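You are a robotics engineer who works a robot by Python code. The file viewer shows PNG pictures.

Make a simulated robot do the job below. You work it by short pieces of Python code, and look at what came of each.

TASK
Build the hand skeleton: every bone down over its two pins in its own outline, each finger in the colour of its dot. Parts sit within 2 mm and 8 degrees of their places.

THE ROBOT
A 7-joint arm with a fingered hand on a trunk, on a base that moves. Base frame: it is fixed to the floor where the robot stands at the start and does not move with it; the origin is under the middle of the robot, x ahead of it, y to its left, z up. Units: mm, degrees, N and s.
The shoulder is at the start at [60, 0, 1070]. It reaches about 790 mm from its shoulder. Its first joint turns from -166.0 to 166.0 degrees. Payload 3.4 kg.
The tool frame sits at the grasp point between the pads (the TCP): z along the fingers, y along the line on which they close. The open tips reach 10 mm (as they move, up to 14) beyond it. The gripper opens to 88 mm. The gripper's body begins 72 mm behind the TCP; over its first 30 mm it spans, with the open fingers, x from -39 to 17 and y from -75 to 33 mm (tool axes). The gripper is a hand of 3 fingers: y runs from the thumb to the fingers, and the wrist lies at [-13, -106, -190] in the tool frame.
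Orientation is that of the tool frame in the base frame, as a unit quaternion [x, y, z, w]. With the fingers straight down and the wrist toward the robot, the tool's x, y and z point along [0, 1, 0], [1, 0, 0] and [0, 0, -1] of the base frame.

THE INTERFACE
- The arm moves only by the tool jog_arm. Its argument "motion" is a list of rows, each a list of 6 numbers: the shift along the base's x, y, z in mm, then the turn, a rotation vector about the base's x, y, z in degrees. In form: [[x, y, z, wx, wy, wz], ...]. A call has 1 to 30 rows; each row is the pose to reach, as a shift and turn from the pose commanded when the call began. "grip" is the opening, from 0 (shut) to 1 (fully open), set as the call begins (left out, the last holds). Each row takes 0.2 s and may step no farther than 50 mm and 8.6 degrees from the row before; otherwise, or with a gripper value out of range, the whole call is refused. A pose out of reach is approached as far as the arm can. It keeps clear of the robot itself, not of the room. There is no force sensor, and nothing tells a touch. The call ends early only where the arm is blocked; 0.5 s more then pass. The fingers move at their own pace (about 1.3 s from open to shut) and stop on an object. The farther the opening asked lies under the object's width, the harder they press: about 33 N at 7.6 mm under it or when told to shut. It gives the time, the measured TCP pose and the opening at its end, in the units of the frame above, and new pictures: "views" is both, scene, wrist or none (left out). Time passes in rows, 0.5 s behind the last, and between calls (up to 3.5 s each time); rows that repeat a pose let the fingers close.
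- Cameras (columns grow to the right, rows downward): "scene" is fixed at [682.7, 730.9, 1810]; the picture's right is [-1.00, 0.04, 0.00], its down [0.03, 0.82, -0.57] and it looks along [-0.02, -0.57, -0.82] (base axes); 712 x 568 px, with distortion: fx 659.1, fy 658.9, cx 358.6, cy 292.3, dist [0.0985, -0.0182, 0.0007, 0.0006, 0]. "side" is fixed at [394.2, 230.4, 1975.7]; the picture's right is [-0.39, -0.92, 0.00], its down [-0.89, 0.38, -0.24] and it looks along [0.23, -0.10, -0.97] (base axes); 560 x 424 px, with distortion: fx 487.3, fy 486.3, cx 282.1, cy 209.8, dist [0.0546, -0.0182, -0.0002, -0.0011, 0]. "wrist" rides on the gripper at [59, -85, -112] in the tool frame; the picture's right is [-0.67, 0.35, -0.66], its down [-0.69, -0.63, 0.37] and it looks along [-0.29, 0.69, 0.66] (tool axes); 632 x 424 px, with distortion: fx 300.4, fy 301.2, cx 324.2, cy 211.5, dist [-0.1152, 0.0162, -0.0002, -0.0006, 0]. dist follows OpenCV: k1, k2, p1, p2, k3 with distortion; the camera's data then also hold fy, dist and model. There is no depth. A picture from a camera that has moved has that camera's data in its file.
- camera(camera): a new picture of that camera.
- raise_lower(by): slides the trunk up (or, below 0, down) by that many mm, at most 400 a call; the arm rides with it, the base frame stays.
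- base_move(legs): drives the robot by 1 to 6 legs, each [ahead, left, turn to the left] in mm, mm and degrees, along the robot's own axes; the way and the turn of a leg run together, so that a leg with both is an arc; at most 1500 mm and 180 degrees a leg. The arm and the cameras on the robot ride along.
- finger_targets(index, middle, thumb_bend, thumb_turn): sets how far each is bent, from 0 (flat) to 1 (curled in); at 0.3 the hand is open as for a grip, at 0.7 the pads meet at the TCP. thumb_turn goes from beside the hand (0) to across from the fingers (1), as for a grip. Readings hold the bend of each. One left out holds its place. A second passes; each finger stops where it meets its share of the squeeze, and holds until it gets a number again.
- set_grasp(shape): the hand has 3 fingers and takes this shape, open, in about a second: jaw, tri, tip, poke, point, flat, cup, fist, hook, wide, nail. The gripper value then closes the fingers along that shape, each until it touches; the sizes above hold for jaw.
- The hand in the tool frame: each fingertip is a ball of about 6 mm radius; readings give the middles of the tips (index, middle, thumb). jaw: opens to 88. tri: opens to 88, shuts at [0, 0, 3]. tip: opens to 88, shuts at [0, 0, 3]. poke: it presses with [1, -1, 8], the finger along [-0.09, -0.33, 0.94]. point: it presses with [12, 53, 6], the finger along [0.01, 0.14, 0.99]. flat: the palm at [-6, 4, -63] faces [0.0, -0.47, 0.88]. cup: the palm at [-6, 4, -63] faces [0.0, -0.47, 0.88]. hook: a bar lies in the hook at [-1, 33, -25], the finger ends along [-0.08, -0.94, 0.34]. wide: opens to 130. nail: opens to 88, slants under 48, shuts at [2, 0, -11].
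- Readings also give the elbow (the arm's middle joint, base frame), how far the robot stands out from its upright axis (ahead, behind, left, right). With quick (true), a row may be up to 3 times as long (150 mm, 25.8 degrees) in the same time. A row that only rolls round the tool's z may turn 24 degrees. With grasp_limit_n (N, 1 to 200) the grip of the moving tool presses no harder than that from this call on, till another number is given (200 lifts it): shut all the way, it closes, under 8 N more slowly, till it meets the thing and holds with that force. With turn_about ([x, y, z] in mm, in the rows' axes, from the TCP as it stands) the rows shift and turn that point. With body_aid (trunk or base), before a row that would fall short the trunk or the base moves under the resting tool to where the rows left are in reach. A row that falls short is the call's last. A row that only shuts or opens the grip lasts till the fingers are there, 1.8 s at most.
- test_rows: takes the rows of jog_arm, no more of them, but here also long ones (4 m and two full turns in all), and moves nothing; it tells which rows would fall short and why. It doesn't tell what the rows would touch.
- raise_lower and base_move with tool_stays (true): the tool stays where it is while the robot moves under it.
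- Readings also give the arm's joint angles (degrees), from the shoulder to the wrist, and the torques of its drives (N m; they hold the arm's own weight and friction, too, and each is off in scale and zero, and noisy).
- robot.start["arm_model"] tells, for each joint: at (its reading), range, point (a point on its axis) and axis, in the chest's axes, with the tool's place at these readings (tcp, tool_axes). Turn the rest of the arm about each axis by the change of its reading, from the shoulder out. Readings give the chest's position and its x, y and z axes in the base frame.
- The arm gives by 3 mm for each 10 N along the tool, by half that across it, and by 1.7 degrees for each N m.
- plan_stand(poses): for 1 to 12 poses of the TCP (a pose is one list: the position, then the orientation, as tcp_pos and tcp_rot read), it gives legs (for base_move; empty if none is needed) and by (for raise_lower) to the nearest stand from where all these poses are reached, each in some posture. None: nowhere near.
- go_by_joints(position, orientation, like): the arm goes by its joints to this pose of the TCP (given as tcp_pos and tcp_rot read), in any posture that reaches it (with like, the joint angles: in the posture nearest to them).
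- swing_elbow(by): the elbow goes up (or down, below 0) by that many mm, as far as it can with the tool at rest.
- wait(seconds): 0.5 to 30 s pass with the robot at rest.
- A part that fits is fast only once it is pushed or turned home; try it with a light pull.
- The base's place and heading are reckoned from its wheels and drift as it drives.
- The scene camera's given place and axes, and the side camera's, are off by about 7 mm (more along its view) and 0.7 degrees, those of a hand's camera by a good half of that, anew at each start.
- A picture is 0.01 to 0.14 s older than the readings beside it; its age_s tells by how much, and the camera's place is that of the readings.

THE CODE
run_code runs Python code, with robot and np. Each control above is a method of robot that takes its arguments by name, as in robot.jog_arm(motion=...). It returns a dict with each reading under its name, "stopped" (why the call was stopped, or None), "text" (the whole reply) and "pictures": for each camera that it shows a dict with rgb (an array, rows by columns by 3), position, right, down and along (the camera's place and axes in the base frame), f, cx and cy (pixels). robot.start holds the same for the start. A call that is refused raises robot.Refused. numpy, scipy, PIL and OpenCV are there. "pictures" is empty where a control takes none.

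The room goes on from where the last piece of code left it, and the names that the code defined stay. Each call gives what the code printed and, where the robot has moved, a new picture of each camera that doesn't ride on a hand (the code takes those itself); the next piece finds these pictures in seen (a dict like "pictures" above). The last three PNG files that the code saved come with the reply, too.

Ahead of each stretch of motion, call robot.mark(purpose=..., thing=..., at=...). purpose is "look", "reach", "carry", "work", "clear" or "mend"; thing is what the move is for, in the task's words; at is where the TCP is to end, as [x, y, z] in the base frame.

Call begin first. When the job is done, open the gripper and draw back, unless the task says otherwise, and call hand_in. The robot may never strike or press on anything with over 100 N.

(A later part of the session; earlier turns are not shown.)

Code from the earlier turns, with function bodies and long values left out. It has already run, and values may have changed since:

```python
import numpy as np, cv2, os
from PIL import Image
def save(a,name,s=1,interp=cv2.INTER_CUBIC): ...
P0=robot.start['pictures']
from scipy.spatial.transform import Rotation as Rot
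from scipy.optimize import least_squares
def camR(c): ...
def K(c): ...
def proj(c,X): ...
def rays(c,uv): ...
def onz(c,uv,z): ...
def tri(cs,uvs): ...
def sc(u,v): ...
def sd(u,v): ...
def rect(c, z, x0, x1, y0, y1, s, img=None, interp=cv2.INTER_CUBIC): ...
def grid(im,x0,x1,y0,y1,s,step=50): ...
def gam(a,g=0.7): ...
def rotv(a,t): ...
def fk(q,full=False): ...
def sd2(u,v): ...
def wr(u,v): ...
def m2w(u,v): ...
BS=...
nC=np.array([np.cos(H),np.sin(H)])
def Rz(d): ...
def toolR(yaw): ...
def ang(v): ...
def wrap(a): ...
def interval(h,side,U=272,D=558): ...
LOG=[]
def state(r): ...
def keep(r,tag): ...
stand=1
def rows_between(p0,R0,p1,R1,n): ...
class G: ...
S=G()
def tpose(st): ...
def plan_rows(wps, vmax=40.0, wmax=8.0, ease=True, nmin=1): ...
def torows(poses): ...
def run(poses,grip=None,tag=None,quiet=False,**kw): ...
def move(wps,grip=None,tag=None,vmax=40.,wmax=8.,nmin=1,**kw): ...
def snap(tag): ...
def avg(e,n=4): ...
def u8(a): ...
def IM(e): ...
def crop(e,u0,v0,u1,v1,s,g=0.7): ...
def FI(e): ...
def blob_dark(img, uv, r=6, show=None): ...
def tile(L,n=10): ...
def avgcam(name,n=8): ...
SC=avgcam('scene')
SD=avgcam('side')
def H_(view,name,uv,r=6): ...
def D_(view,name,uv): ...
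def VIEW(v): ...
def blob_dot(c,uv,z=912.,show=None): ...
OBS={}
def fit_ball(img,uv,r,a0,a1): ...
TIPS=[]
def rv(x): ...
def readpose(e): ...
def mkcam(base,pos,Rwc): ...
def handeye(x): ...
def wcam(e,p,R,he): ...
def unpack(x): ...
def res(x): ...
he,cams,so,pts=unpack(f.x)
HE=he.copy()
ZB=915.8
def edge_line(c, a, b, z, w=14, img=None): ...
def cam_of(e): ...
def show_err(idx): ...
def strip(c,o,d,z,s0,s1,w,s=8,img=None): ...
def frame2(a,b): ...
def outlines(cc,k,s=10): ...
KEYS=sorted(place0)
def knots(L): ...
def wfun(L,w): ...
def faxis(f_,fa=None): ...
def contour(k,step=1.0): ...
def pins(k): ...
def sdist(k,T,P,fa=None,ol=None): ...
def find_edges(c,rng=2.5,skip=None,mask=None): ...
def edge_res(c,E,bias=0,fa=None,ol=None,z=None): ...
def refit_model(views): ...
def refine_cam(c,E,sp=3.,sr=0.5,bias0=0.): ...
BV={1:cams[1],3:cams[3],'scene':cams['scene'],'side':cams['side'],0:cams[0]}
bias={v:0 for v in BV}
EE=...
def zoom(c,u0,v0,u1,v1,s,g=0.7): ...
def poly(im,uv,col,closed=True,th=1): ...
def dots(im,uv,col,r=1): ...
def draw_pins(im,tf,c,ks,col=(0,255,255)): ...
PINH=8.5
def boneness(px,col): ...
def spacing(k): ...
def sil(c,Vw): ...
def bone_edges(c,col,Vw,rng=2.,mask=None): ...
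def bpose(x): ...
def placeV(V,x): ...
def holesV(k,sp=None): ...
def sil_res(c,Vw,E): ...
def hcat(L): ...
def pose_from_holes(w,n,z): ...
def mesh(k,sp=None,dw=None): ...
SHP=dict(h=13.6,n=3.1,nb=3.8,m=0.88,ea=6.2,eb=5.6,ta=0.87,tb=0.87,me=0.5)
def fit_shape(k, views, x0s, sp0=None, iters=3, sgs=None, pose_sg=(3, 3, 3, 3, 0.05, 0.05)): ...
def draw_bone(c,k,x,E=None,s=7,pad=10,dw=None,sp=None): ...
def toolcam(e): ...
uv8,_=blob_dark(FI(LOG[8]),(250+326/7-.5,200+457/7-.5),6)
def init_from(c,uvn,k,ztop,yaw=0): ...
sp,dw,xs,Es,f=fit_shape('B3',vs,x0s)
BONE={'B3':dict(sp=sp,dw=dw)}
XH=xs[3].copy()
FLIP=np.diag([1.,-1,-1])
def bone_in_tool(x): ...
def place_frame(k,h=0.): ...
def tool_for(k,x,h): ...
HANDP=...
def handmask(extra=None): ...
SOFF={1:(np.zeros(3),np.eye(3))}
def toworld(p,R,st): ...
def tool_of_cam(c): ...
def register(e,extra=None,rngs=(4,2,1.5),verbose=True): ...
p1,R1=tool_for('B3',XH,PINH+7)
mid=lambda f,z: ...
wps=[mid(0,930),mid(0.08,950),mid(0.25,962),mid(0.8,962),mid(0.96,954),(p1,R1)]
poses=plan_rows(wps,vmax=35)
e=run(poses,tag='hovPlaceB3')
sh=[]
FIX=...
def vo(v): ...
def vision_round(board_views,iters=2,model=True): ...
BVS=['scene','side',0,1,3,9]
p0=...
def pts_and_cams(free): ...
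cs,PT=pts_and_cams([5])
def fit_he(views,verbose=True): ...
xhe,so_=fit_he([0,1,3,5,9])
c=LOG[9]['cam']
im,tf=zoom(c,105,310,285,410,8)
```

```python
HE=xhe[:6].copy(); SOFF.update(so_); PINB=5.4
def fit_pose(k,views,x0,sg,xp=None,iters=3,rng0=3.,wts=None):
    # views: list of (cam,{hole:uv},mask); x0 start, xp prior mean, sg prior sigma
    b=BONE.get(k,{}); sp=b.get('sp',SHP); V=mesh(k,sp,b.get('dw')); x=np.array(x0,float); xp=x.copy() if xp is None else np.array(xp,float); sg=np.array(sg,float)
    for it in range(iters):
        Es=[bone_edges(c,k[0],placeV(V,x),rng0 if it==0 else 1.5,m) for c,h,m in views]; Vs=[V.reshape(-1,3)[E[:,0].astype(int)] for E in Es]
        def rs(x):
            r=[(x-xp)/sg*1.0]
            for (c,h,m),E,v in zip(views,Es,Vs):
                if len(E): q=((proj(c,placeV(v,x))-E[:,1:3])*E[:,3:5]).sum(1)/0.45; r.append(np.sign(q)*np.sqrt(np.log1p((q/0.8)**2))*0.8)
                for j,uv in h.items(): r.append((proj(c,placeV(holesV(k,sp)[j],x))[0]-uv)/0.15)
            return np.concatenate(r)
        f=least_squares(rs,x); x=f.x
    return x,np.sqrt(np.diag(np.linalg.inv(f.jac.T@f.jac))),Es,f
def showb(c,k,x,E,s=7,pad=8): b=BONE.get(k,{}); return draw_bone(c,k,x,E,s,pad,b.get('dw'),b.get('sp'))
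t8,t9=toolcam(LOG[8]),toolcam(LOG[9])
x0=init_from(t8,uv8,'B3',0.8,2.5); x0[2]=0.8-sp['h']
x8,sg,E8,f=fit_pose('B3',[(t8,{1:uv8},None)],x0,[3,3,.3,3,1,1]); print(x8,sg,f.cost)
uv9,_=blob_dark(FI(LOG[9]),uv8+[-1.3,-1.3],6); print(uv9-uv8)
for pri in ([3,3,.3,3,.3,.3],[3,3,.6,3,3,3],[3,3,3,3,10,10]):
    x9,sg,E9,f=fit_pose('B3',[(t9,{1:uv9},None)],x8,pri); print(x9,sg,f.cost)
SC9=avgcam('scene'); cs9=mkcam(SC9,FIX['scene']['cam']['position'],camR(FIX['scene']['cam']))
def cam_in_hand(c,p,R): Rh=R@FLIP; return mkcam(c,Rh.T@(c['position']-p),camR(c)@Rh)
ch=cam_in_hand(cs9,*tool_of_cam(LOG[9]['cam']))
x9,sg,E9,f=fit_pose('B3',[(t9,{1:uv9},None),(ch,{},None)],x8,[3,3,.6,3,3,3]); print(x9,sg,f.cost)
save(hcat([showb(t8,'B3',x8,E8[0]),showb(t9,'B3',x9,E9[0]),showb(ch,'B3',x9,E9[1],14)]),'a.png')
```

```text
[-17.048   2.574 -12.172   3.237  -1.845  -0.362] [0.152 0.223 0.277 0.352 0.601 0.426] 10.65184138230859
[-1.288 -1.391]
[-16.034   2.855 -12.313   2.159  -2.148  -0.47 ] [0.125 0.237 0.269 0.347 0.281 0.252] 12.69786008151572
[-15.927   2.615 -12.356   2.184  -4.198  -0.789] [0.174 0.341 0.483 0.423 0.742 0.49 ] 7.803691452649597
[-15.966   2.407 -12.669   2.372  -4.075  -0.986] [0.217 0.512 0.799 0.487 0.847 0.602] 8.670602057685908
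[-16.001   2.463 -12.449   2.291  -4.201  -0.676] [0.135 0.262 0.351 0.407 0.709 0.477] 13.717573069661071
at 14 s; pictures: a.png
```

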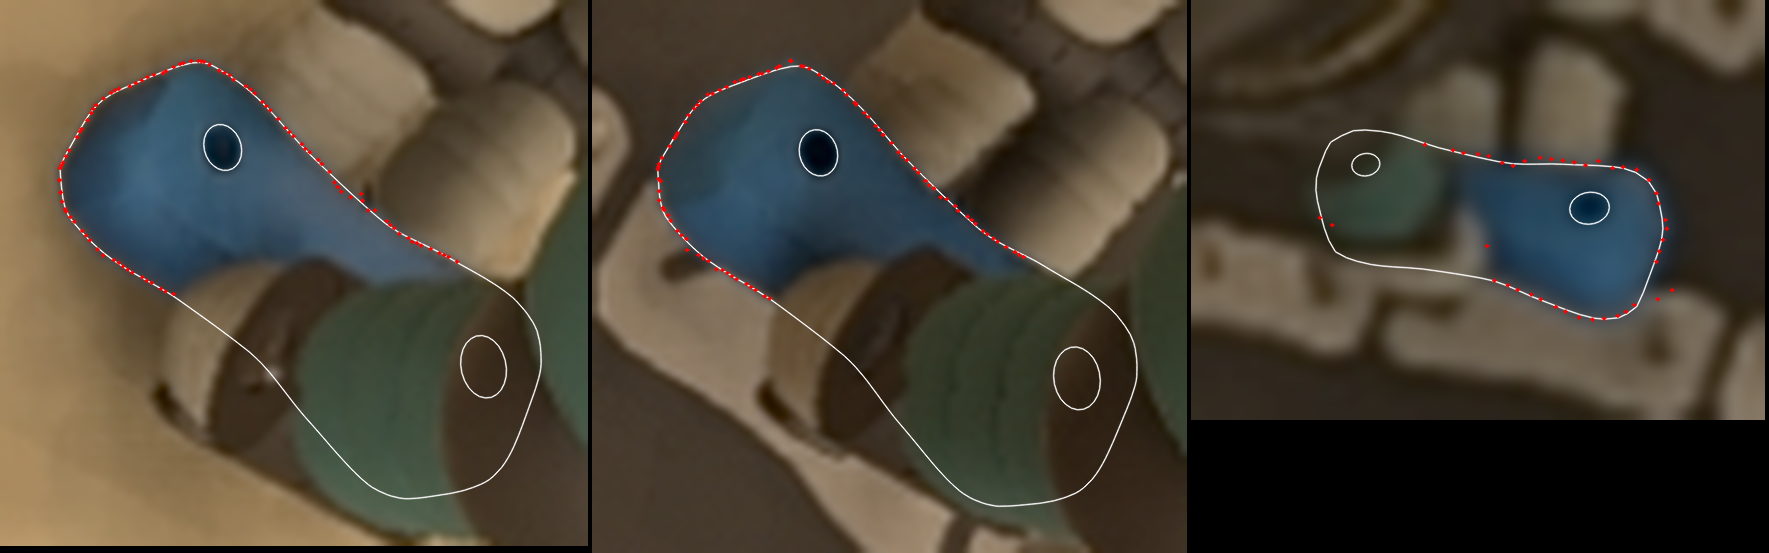

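```python
x9,sg,E9,f=fit_pose('B3',[(t9,{1:uv9},None),(ch,{},None)],x9,[3,3,.5,3,0.8,1],xp=np.r_[x8[:4],-1,0]); print(x9)
XH=x9.copy()
def hole_err(k,x,p,R):
    pb,Rb=bone_in_tool(x); B=(np.array([[0,0,0],[spacing(k),0,0]])@Rb.T+pb)@R.T+p; P=pins(k); d,n=frame2(*P); D=B[:,:2]-P
    return np.c_[D@d,D@n,B[:,2]-ZB]
def goto_rel(pt,Rt,pm,Rm,st=None):
    # command so that the measured tool pose (pm,Rm) becomes (pt,Rt); world -> reading frame
    t,Q=SOFF[st or stand]; return S.p+Q.T@(pt-pm), Q.T@Rt@Rm.T@Q@S.R
pm,Rm=tool_of_cam(LOG[9]['cam']); print(hole_err('B3',XH,pm,Rm))
pt,Rt=tool_for('B3',XH,PINH+2); pc,Rc_=goto_rel(pt,Rt,pm,Rm); print(pc-S.p,Rot.from_matrix(Rc_@S.R.T).as_rotvec(degrees=True))
e=move([(pc,Rc_)],nmin=2,tag='alignB3'); avg(e); pm,Rm=register(e)
te=toolcam(e); uvh,_=blob_dark(FI(e),uv9,6); print(uvh-uv9,S.r['fingertips'])
print(hole_err('B3',XH,pm,Rm), Rot.from_matrix(Rm@Rt.T).as_rotvec(degrees=True))
save(crop(e,220,215,360,335,8),'a.png')
```

```text
[-16.035   2.646 -12.449   2.353  -2.618  -0.597]
[[ 5.348  0.117 14.686]
 [ 5.345 -0.154 14.91 ]]
[-5.186  0.788 -4.478] [ 2.685 -0.241  0.556]
t 14.6 tcp [818.6  -4.4 940.6] err [3.055 1.025 0.532] rot [-0.15  0.2  -0.03] open 7.1 q [4.4, 49.5, 29.0, 66.8, -50.2, 91.2, 130.2] trunk [-543.0, 47.0]
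reg 10 alignB3 n 976 rms 0.19 tool [819.66  -6.42 939.07] -read [-0.26  0.26 -0.69] [ 0.12 -0.01 -0.  ] sg [0.04 0.08 0.06 0.02 0.02 0.01]
[-0.108 -0.168] [[4.9, 6.1, 3.3], [-8.2, 8.1, 2.8], [1.0, -12.7, 1.9]]
[[ 0.389  0.707 11.147]
 [ 0.389  0.651 11.159]] [ 0.07  -0.042 -0.112]
at 15 s; pictures: scene, side, a.png
```

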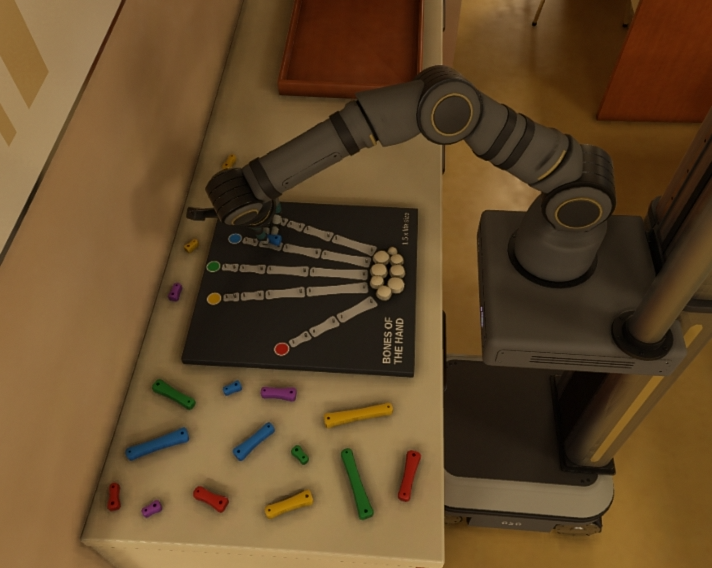

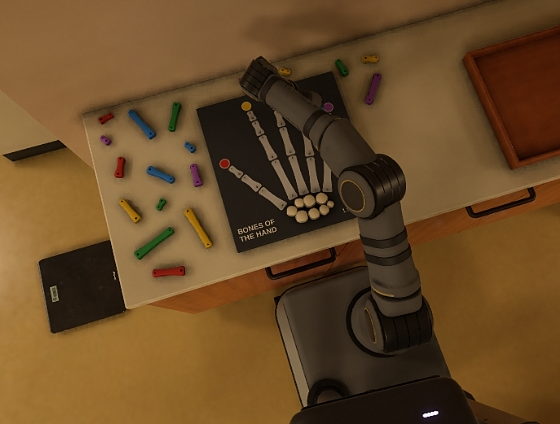

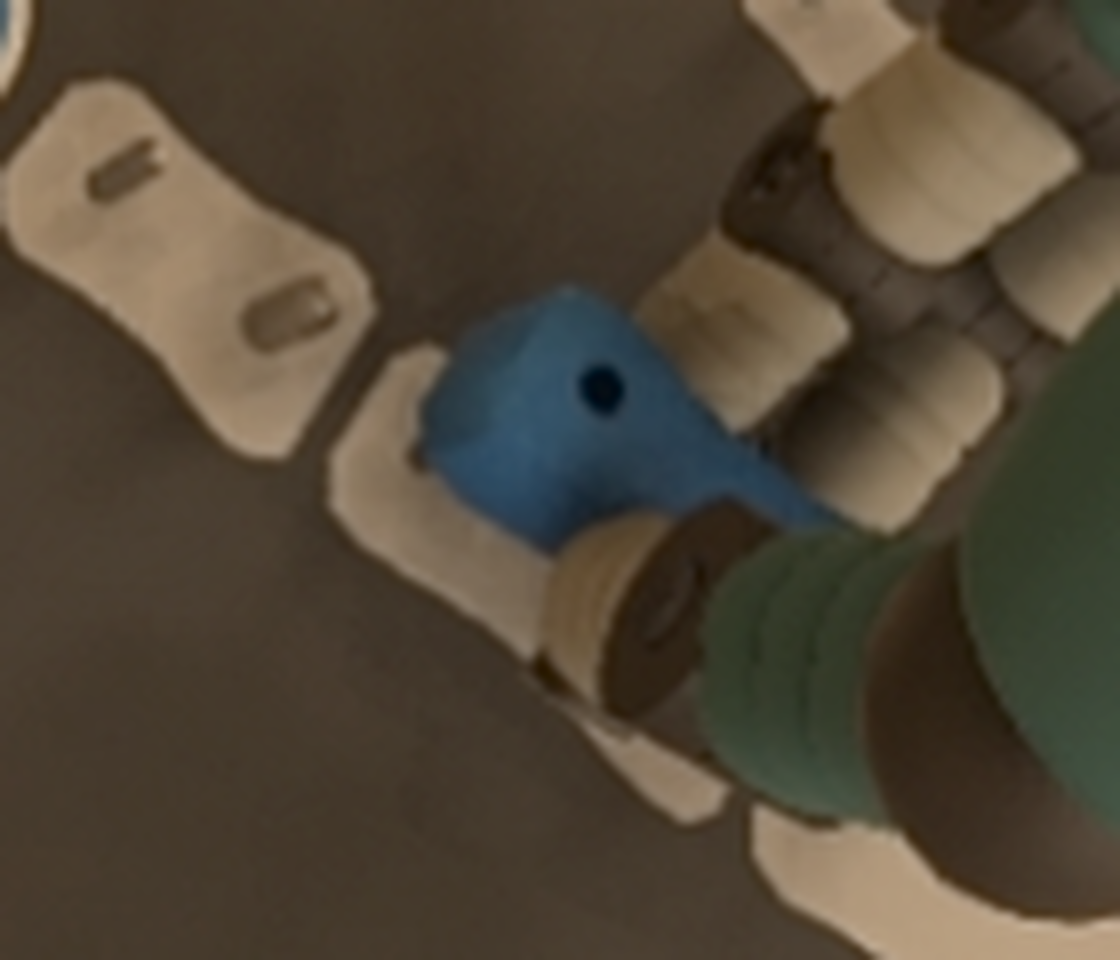

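```python
wps=[goto_rel(*tool_for('B3',XH,h),pm,Rm) for h in (10,8.5,6.5,4.5)]
e=run(wps,tag='insB3'); avg(e); pm,Rm=register(e)
uvh2,_=blob_dark(FI(e),uvh,6); print(uvh2-uvh,S.r['fingertips'],S.r['joint torques'])
print(hole_err('B3',XH,pm,Rm), Rot.from_matrix(Rm@Rt.T).as_rotvec(degrees=True))
save(crop(e,220,215,360,335,8),'a.png')
```

```text
t 15.9 tcp [816.4  -4.6 934.4] err [1.384 1.368 0.981] rot [-0.06  0.27 -0.14] open 7.1 q [4.5, 49.7, 28.8, 67.6, -50.2, 90.5, 130.7] trunk [-543.0, 47.0]
reg 11 insB3 n 965 rms 0.21 tool [818.23  -6.34 932.97] -read [ 0.75  0.16 -0.23] [ 0.2  -0.1  -0.04] sg [0.03 0.07 0.06 0.02 0.02 0.01]
[ 0.007 -0.162] [[4.9, 6.1, 3.3], [-8.2, 8.1, 2.8], [1.0, -12.7, 1.9]] [0.18, -12.56, 1.61, -4.6, -0.28, 0.13, 0.02]
[[-1.032  0.415  5.079]
 [-1.032  0.355  5.038]] [ 0.101  0.057 -0.121]
at 16 s; pictures: scene, side, a.png
```

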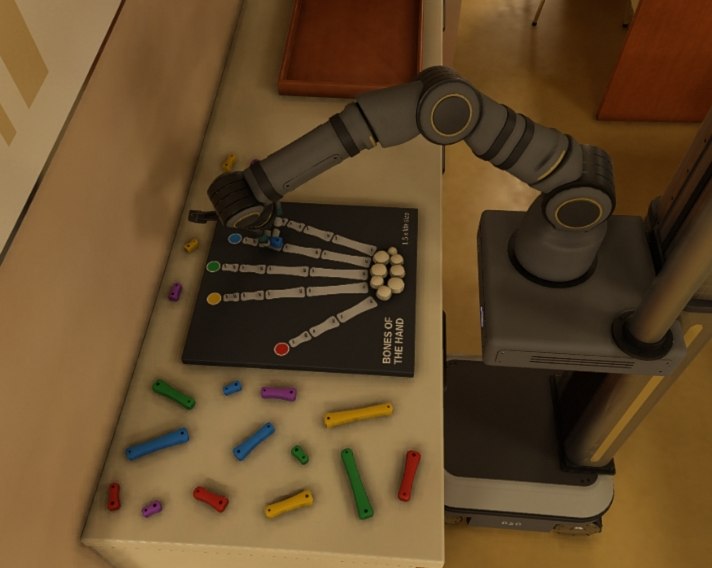

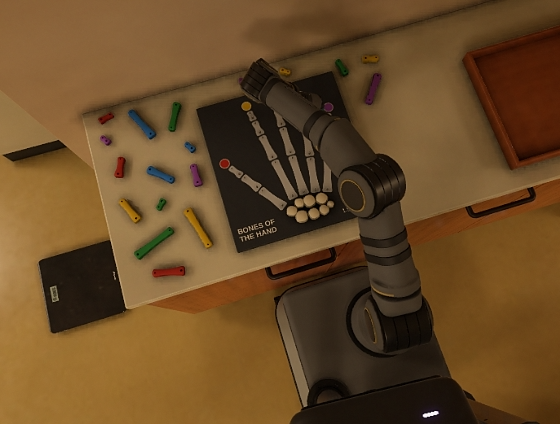

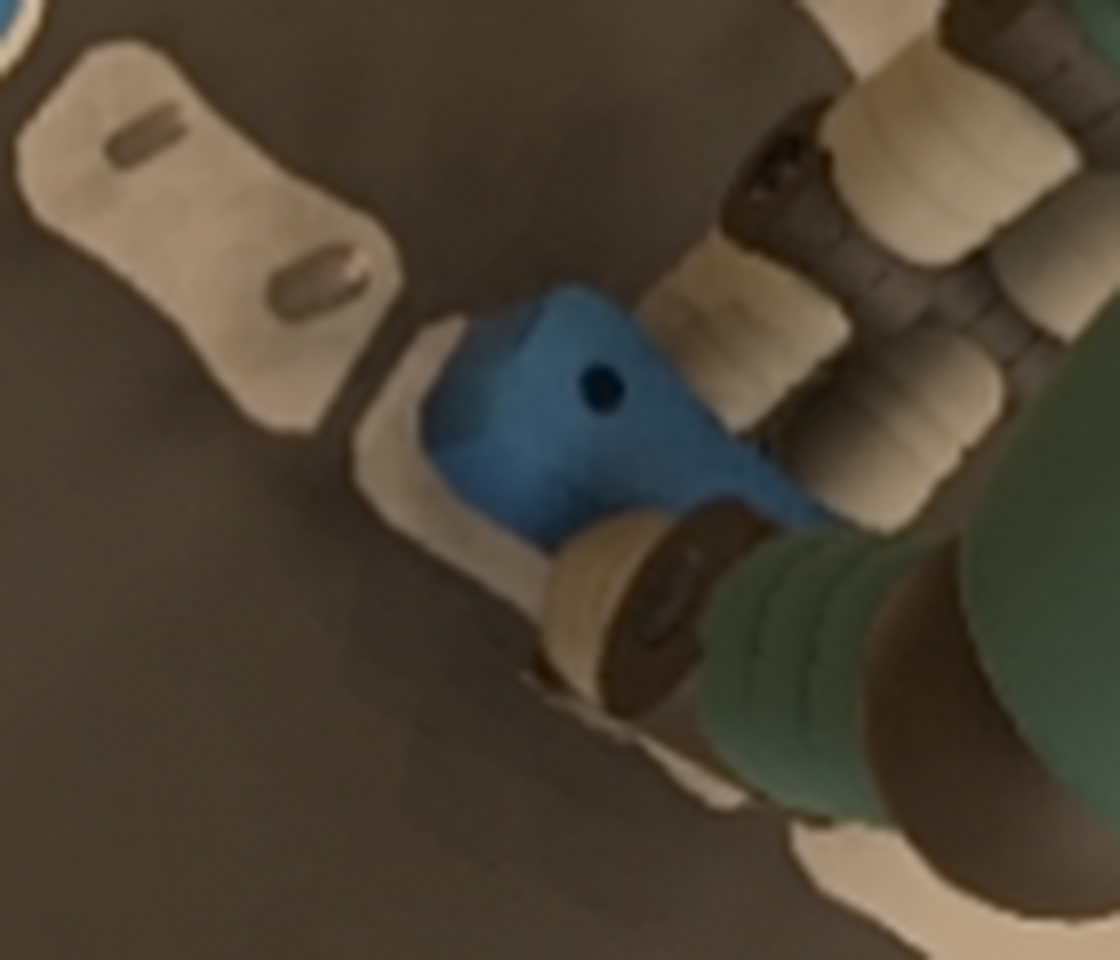

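```python
robot.mark(purpose='work',thing='blue middle bone',at=[float(v) for v in tool_for('B3',XH,0)[0]])
wps=[goto_rel(*tool_for('B3',XH,h),pm,Rm) for h in (3,0.7,-1.2)]
e=run(wps,tag='seatB3'); avg(e); pm,Rm=register(e)
uvh3,_=blob_dark(FI(e),uvh2,6); print(uvh3-uvh2,S.r['fingertips'],S.r['joint torques'])
print(hole_err('B3',XH,pm,Rm), Rot.from_matrix(Rm@Rt.T).as_rotvec(degrees=True))
save(crop(e,220,215,360,335,8),'a.png')
```

```text
t 16.8 tcp [818.4  -5.5 928.6] err [2.484 1.076 1.431] rot [ 0.15  0.32 -0.38] open 7.1 q [4.4, 50.4, 28.5, 67.4, -50.3, 89.9, 130.8] trunk [-543.0, 47.0]
reg 12 seatB3 n 915 rms 0.20 tool [819.37  -7.27 927.52] -read [-0.21  0.4  -0.26] [ 0.13 -0.1   0.03] sg [0.04 0.07 0.06 0.02 0.02 0.01]
[0.11  0.793] [[4.9, 6.1, 3.3], [-8.2, 8.1, 2.8], [0.5, -12.9, 2.4]] [1.1, -12.63, 1.1, -4.57, -0.61, -0.14, 0.09]
[[ 0.311 -0.183 -0.369]
 [ 0.311 -0.23  -0.404]] [ 0.132  0.038 -0.093]
at 17 s; pictures: scene, side, a.png
```

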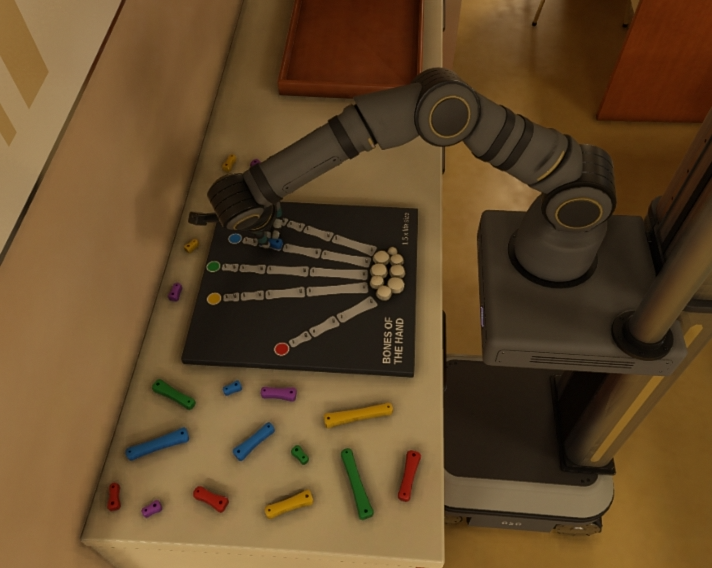

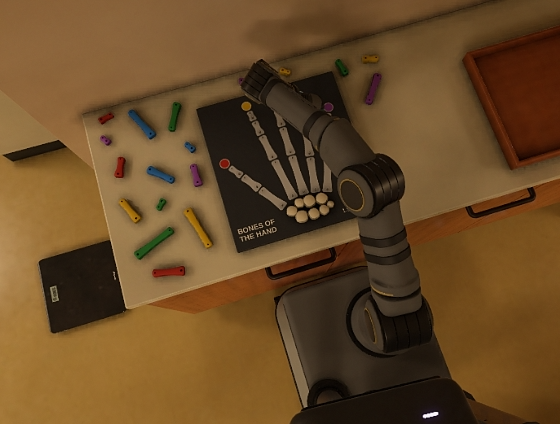

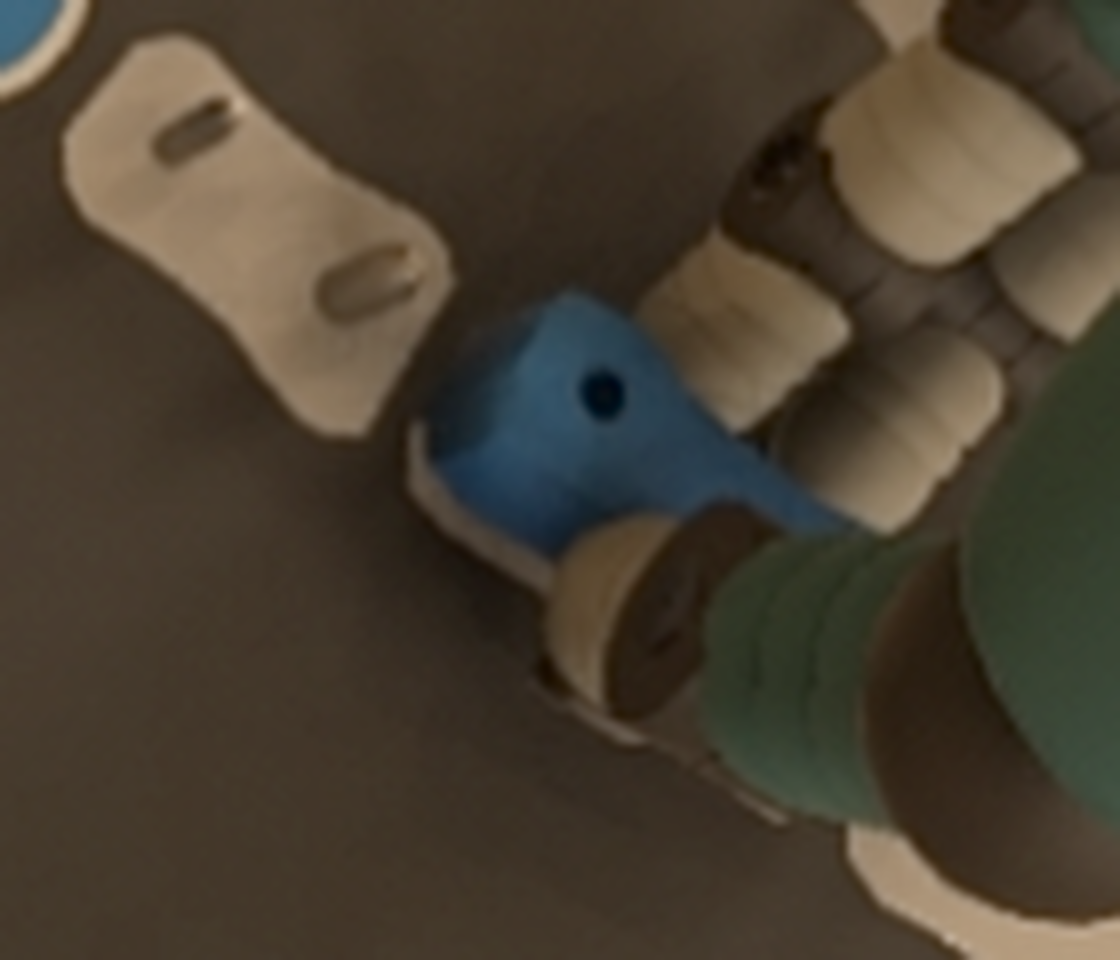

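```python
pS,RS=S.p.copy(),S.R.copy()
e=run([(pS-[0,0,1.5],RS),(pS-[0,0,3],RS)],tag='pressB3'); avg(e,2); pm,Rm=register(e)
uv_,_=blob_dark(FI(e),uvh3,6); print(uv_-uvh3,S.r['fingertips'],S.r['joint torques']); print(hole_err('B3',XH,pm,Rm))
im1=crop(e,220,215,360,335,5)
e=run([(pS,RS),(pS+[0,0,3],RS)],tag='pullB3'); avg(e,2); pm,Rm=register(e)
uv_,_=blob_dark(FI(e),uvh3,6); print(uv_-uvh3,S.r['fingertips'],S.r['joint torques']); print(hole_err('B3',XH,pm,Rm))
save(hcat([im1,crop(e,220,215,360,335,5)]),'a.png')
```

```text
t 17.5 tcp [818.   -5.4 927.1] err [2.084 1.176 2.931] rot [-0.01 -0.01 -0.38] open 7.3 q [4.4, 50.5, 28.4, 67.6, -50.4, 89.6, 131.0] trunk [-543.0, 47.0]
reg 13 pressB3 n 911 rms 0.21 tool [819.4   -7.35 926.44] -read [ 0.43  0.18 -0.31] [ 0.17 -0.04  0.05] sg [0.04 0.07 0.06 0.02 0.02 0.01]
[ 1.257 -0.574] [[5.6, 5.7, 3.5], [-9.8, 7.0, 2.4], [0.5, -12.9, 2.4]] [1.35, -9.87, 0.58, -2.99, -0.19, -0.12, 0.0]
[[ 0.386 -0.241 -1.482]
 [ 0.386 -0.301 -1.459]]
t 18.3 tcp [818.6  -4.5 928.1] err [ 2.684  2.076 -2.069] rot [-0.35  0.03  0.2 ] open 7.3 q [4.2, 50.0, 28.3, 67.9, -50.5, 89.7, 130.8] trunk [-543.0, 47.0]
reg 14 pullB3 n 919 rms 0.20 tool [819.38  -7.28 928.6 ] -read [-0.02  0.05  0.32] [ 0.15 -0.02  0.01] sg [0.04 0.07 0.06 0.02 0.02 0.01]
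[ 0.276 -0.122] [[5.6, 5.7, 3.5], [-9.8, 7.0, 2.4], [0.5, -12.9, 2.4]] [1.93, -13.16, 1.28, -5.23, -0.69, 0.31, -0.01]
[[ 0.347 -0.39   0.606]
 [ 0.346 -0.231  0.704]]
at 18 s; pictures: scene, side, a.png
```

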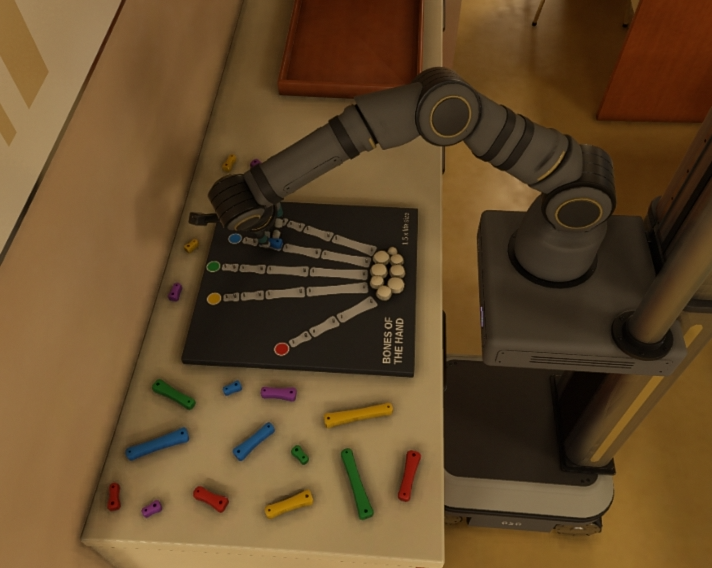

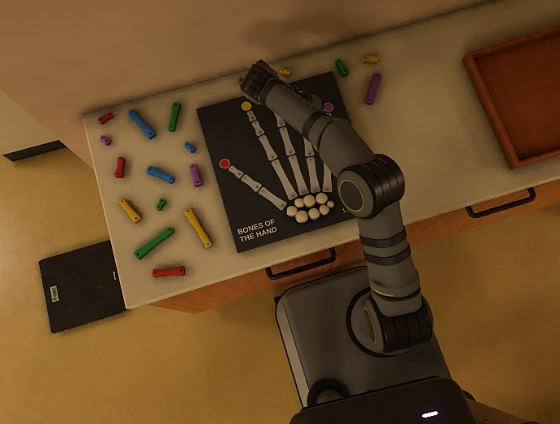

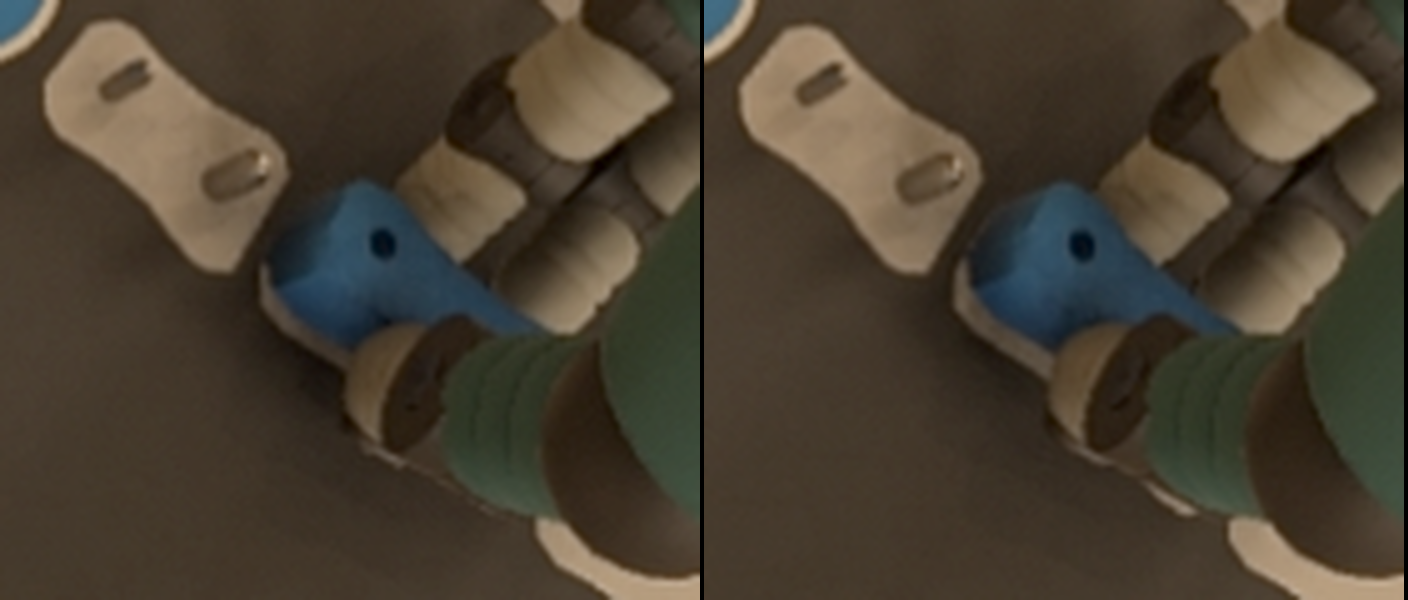

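```python
import json,glob
print(sorted(os.listdir('pics'))[:60])
def load(n): return np.array(Image.open('pics/'+n+'.png').convert('RGB'))
for f_ in sorted(glob.glob('pics/*scene.json'))[:8]: print(f_,open(f_).read()[:200])
```

```text
['000_scene.json', '000_scene.png', '000_side.json', '000_side.png', '000_wrist.json', '000_wrist.png', '001_scene.json', '001_scene.png', '001_side.json', '001_side.png', '002_scene.json', '002_scene.png', '003_wrist.json', '003_wrist.png', '004_scene.json', '004_scene.png', '004_side.json', '004_side.png', '006_scene.json', '006_scene.png', '006_side.json', '006_side.png', '007_wrist.json', '007_wrist.png', '008_wrist.json', '008_wrist.png', '009_scene.json', '009_scene.png', '009_side.json', '009_side.png', '010_wrist.json', '010_wrist.png', '011_wrist.json', '011_wrist.png', '012_wrist.json', '012_wrist.png', '013_wrist.json', '013_wrist.png', '015_wrist.json', '015_wrist.png', '016_wrist.json', '016_wrist.png', '017_wrist.json', '017_wrist.png', '018_wrist.json', '018_wrist.png', '019_wrist.json', '019_wrist.png', '020_scene.json', '020_scene.png', '020_side.json', '020_side.png', '021_wrist.json', '021_wrist.png', '022_wrist.json', '022_wrist.png', '023_wrist.json', '023_wrist.png', '024_wrist.json', '024_wrist.png']
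pics/000_scene.json {"position": [682.7, 730.9, 1810.0], "right": [-0.9994, 0.035, 0.0], "down": [0.0287, 0.8189, -0.5733], "along": [-0.0201, -0.5729, -0.8194], "f": 659.1, "cx": 358.6, "cy": 292.3, "fy": 658.9, "dist":
pics/001_scene.json {"position": [682.7, 730.9, 1810.0], "right": [-0.9994, 0.035, 0.0], "down": [0.0287, 0.8189, -0.5733], "along": [-0.0201, -0.5729, -0.8194], "f": 659.1, "cx": 358.6, "cy": 292.3, "fy": 658.9, "dist":
pics/002_scene.json {"position": [682.7, 730.9, 1810.0], "right": [-0.9994, 0.035, 0.0], "down": [0.0287, 0.8189, -0.5733], "along": [-0.0201, -0.5729, -0.8194], "f": 659.1, "cx": 358.6, "cy": 292.3, "fy": 658.9, "dist":
pics/004_scene.json {"position": [682.7, 730.9, 1810.0], "right": [-0.9994, 0.035, 0.0], "down": [0.0287, 0.8189, -0.5733], "along": [-0.0201, -0.5729, -0.8194], "f": 659.1, "cx": 358.6, "cy": 292.3, "fy": 658.9, "dist":
pics/006_scene.json {"position": [682.7, 730.9, 1810.0], "right": [-0.9994, 0.035, 0.0], "down": [0.0287, 0.8189, -0.5733], "along": [-0.0201, -0.5729, -0.8194], "f": 659.1, "cx": 358.6, "cy": 292.3, "fy": 658.9, "dist":
pics/009_scene.json {"position": [682.7, 730.9, 1810.0], "right": [-0.9994, 0.035, 0.0], "down": [0.0287, 0.8189, -0.5733], "along": [-0.0201, -0.5729, -0.8194], "f": 659.1, "cx": 358.6, "cy": 292.3, "fy": 658.9, "dist":
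pics/020_scene.json {"position": [682.7, 730.9, 1810.0], "right": [-0.9994, 0.035, 0.0], "down": [0.0287, 0.8189, -0.5733], "along": [-0.0201, -0.5729, -0.8194], "f": 659.1, "cx": 358.6, "cy": 292.3, "fy": 658.9, "dist":
pics/026_scene.json {"position": [682.7, 730.9, 1810.0], "right": [-0.9994, 0.035, 0.0], "down": [0.0287, 0.8189, -0.5733], "along": [-0.0201, -0.5729, -0.8194], "f": 659.1, "cx": 358.6, "cy": 292.3, "fy": 658.9, "dist":
at 18 s; pictures: none, as the robot has not moved
```

```python
def hand_plane(img,p,R,x,s=6):
    ys=np.arange(-110,80,1/s); zs=np.arange(-130,20,1/s); Y,Z=np.meshgrid(ys,zs)
    P=np.c_[np.full(Y.size,x),Y.ravel(),Z.ravel()]@R.T+p
    uv=proj(FIX['scene']['cam'],P).astype(np.float32); im=gam(cv2.remap(img,uv[:,0].reshape(Y.shape),uv[:,1].reshape(Y.shape),cv2.INTER_CUBIC),0.55).copy()
    for y in range(-100,80,10):
        for z in range(-120,20,10): cv2.drawMarker(im,(int((y+110)*s),int((z+130)*s)),(255,255,255),0,4)
        cv2.putText(im,str(y),(int((y+110)*s)-12,12),0,.4,(255,255,255))
    for z in range(-120,20,10): cv2.putText(im,str(z),(2,int((z+130)*s)+4),0,.4,(255,255,255))
    return im
save(hand_plane(load('009_scene'),*tool_of_cam(LOG[3]['cam']),5),'a.png')
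save(hand_plane(load('006_scene'),*tool_of_cam(LOG[1]['cam']),5),'b.png')
```

```text
at 18 s; pictures: a.png, b.png
```

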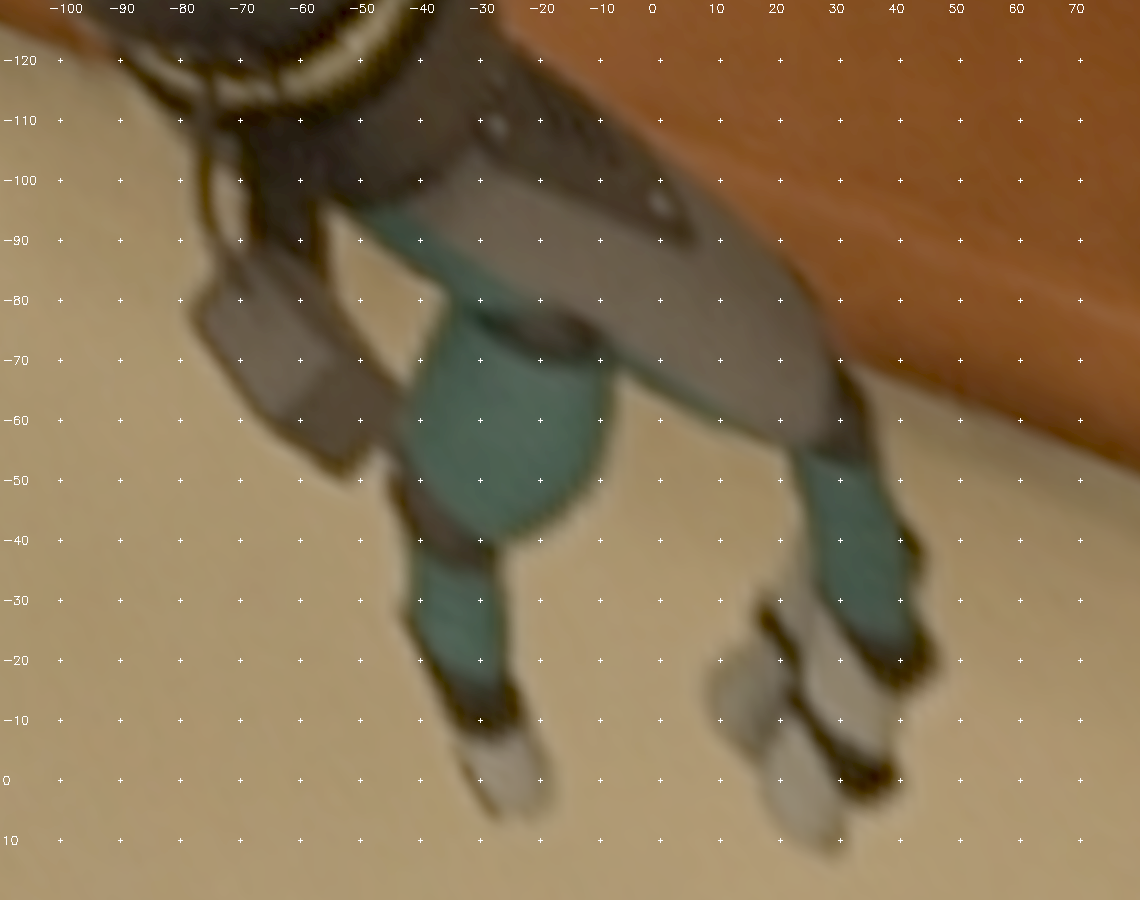

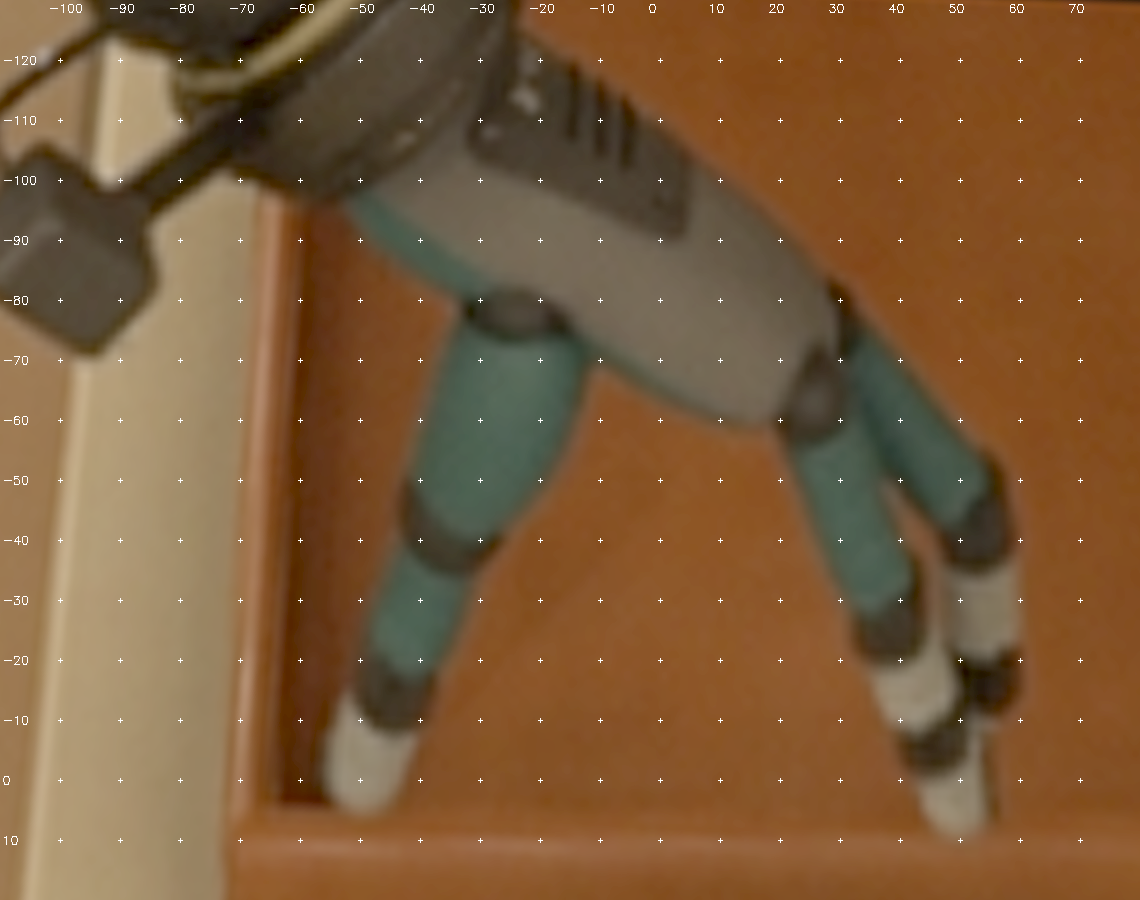

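```python
SHP=dict(h=13.1,n=3.6,nb=4.4,m=1.0,ea=6.2,eb=5.55,ta=0.86,tb=0.92,me=0.6)
ZT=912.1; ZC=ZT-13.1
def fixcam(name,src): c=FIX[name]['cam']; return mkcam(src,c['position'],camR(c))
F0=[fixcam('scene',P0['scene']),fixcam('side',P0['side'])]; F1=[fixcam('scene',SC),fixcam('side',SD)]
LOOSE={}; ims=[]
for k in KEYS:
    if k=='B3': continue
    uv=proj(P0['side'],np.c_[[m2w(*BS[k][0]),m2w(*BS[k][1])],[913,913]]); h=onz(F0[1],uv,ZT); d,n=frame2(*h); m=h.mean(0)[:2]-d*spacing(k)/2
    x0=np.r_[m,ZC,ang(d),0,0]; cs_=F0 if k=='P1' else F1
    x,sg,Es,f=fit_pose(k,[(c,{},None) for c in cs_],x0,[3,3,.05,8,.01,.01],rng0=2)
    # the other way round, as a check of the wide end
    xf=np.r_[x[:2]+Rz(x[3])[:2,0]*(spacing(k)-0.65),ZC,x[3]+180,0,0]; xf,_,Ef,ff=fit_pose(k,[(c,{},None) for c in cs_],xf,[3,3,.05,8,.01,.01],rng0=2)
    LOOSE[k]=x; cen=x[:2]+Rz(x[3])[:2,0]*spacing(k)/2
    print(k,x[[0,1,3]].round(1),sg[[0,1,3]].round(2),'cen',cen.round(1),'wall %.1f'%(989-cen@nC),'cost %.1f/%.1f'%(f.cost,ff.cost),[len(E) for E in Es])
    a=showb(cs_[1],k,x,None,6,4); b=showb(cs_[0],k,x,None,4,4); ims.append(hcat([a,b]))
def vcat(L):
    w=max(a.shape[1] for a in L); return np.vstack([np.pad(a,((0,4),(0,w-a.shape[1]),(0,0))) for a in L])
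save(vcat([hcat(ims[i:i+4]) for i in range(0,len(ims),4)]),'a.png')
print(onz(LOG[9]['cam'],[OBS[9,'Y4w'],OBS[9,'Y4n']],ZT))
```

```text
B1 [928.6 339.5  19.2] [0.12 0.12 0.16] cen [963.2 351.6] wall 64.7 cost 18.9/53.9 [163, 76]
B2 [ 846.1  370.2 -138.3] [0.13 0.13 0.22] cen [825.9 352.2] wall 201.4 cost 9.1/34.7 [110, 73]
B4 [858.3 264.5  24.9] [0.16 0.17 0.97] cen [865.1 267.7] wall 154.1 cost 5.3/22.8 [57, 33]
G1 [670.5 459.1 -73.9] [0.11 0.12 0.12] cen [682.3 418.1] wall 350.7 cost 32.0/54.8 [179, 98]
G2 [974.9 259.3 148.3] [0.15 0.14 0.21] cen [950.  274.7] wall 70.3 cost 15.4/41.2 [111, 78]
G3 [ 898.1 -145.6    5.7] [0.19 0.25 0.7 ] cen [ 913.9 -144. ] wall 65.4 cost 10.2/25.9 [71, 47]
G4 [764.7 370.8 131.6] [0.16 0.16 0.9 ] cen [759.6 376.5] wall 269.7 cost 13.0/18.8 [56, 36]
P1 [ 856.7 -212.2  138. ] [0.2  0.22 0.26] cen [ 831.7 -189.6] wall 142.8 cost 17.7/43.7 [90, 82]
P2 [774.8 281.4  -6.9] [0.14 0.15 0.35] cen [794.9 279. ] wall 225.1 cost 21.1/32.9 [102, 63]
P3 [ 974.2   93.8 -103. ] [0.19 0.2  0.97] cen [972.2  85. ] wall 29.8 cost 10.0/28.2 [55, 41]
P4 [951.8 439.6  28.6] [0.14 0.14 0.98] cen [957.1 442.6] wall 79.6 cost 12.9/30.5 [61, 32]
R1 [599.7 384.   72.2] [0.11 0.13 0.18] cen [608.5 411.4] wall 423.6 cost 20.7/45.7 [134, 89]
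R2 [864.7 440.1 -27.3] [0.13 0.12 0.32] cen [880.6 431.9] wall 154.8 cost 15.0/29.8 [96, 60]
R3 [1007.6  433.6  -80.7] [0.12 0.15 0.49] cen [1009.4  422.5] wall 25.7 cost 10.2/25.9 [81, 42]
Y1 [ 718.7  324.7 -170.2] [0.14 0.13 0.14] cen [675.1 317.2] wall 348.1 cost 67.9/71.2 [177, 94]
Y2 [749.1 436.5  18. ] [0.15 0.14 0.25] cen [774.2 444.6] wall 261.8 cost 40.7/47.0 [119, 54]
Y3 [ 910.8 -205.3 -109.4] [0.26 0.32 0.94] cen [ 906.6 -217.1] wall 65.5 cost 26.0/35.6 [51, 39]
Y4 [ 960.8   -7.6 -132.3] [0.25 0.27 1.99] cen [956.2 -12.6] wall 36.1 cost 19.0/26.4 [43, 25]
[[961.037  -8.428 912.1  ]
 [952.167 -18.433 912.1  ]]
at 18 s; pictures: a.png
```

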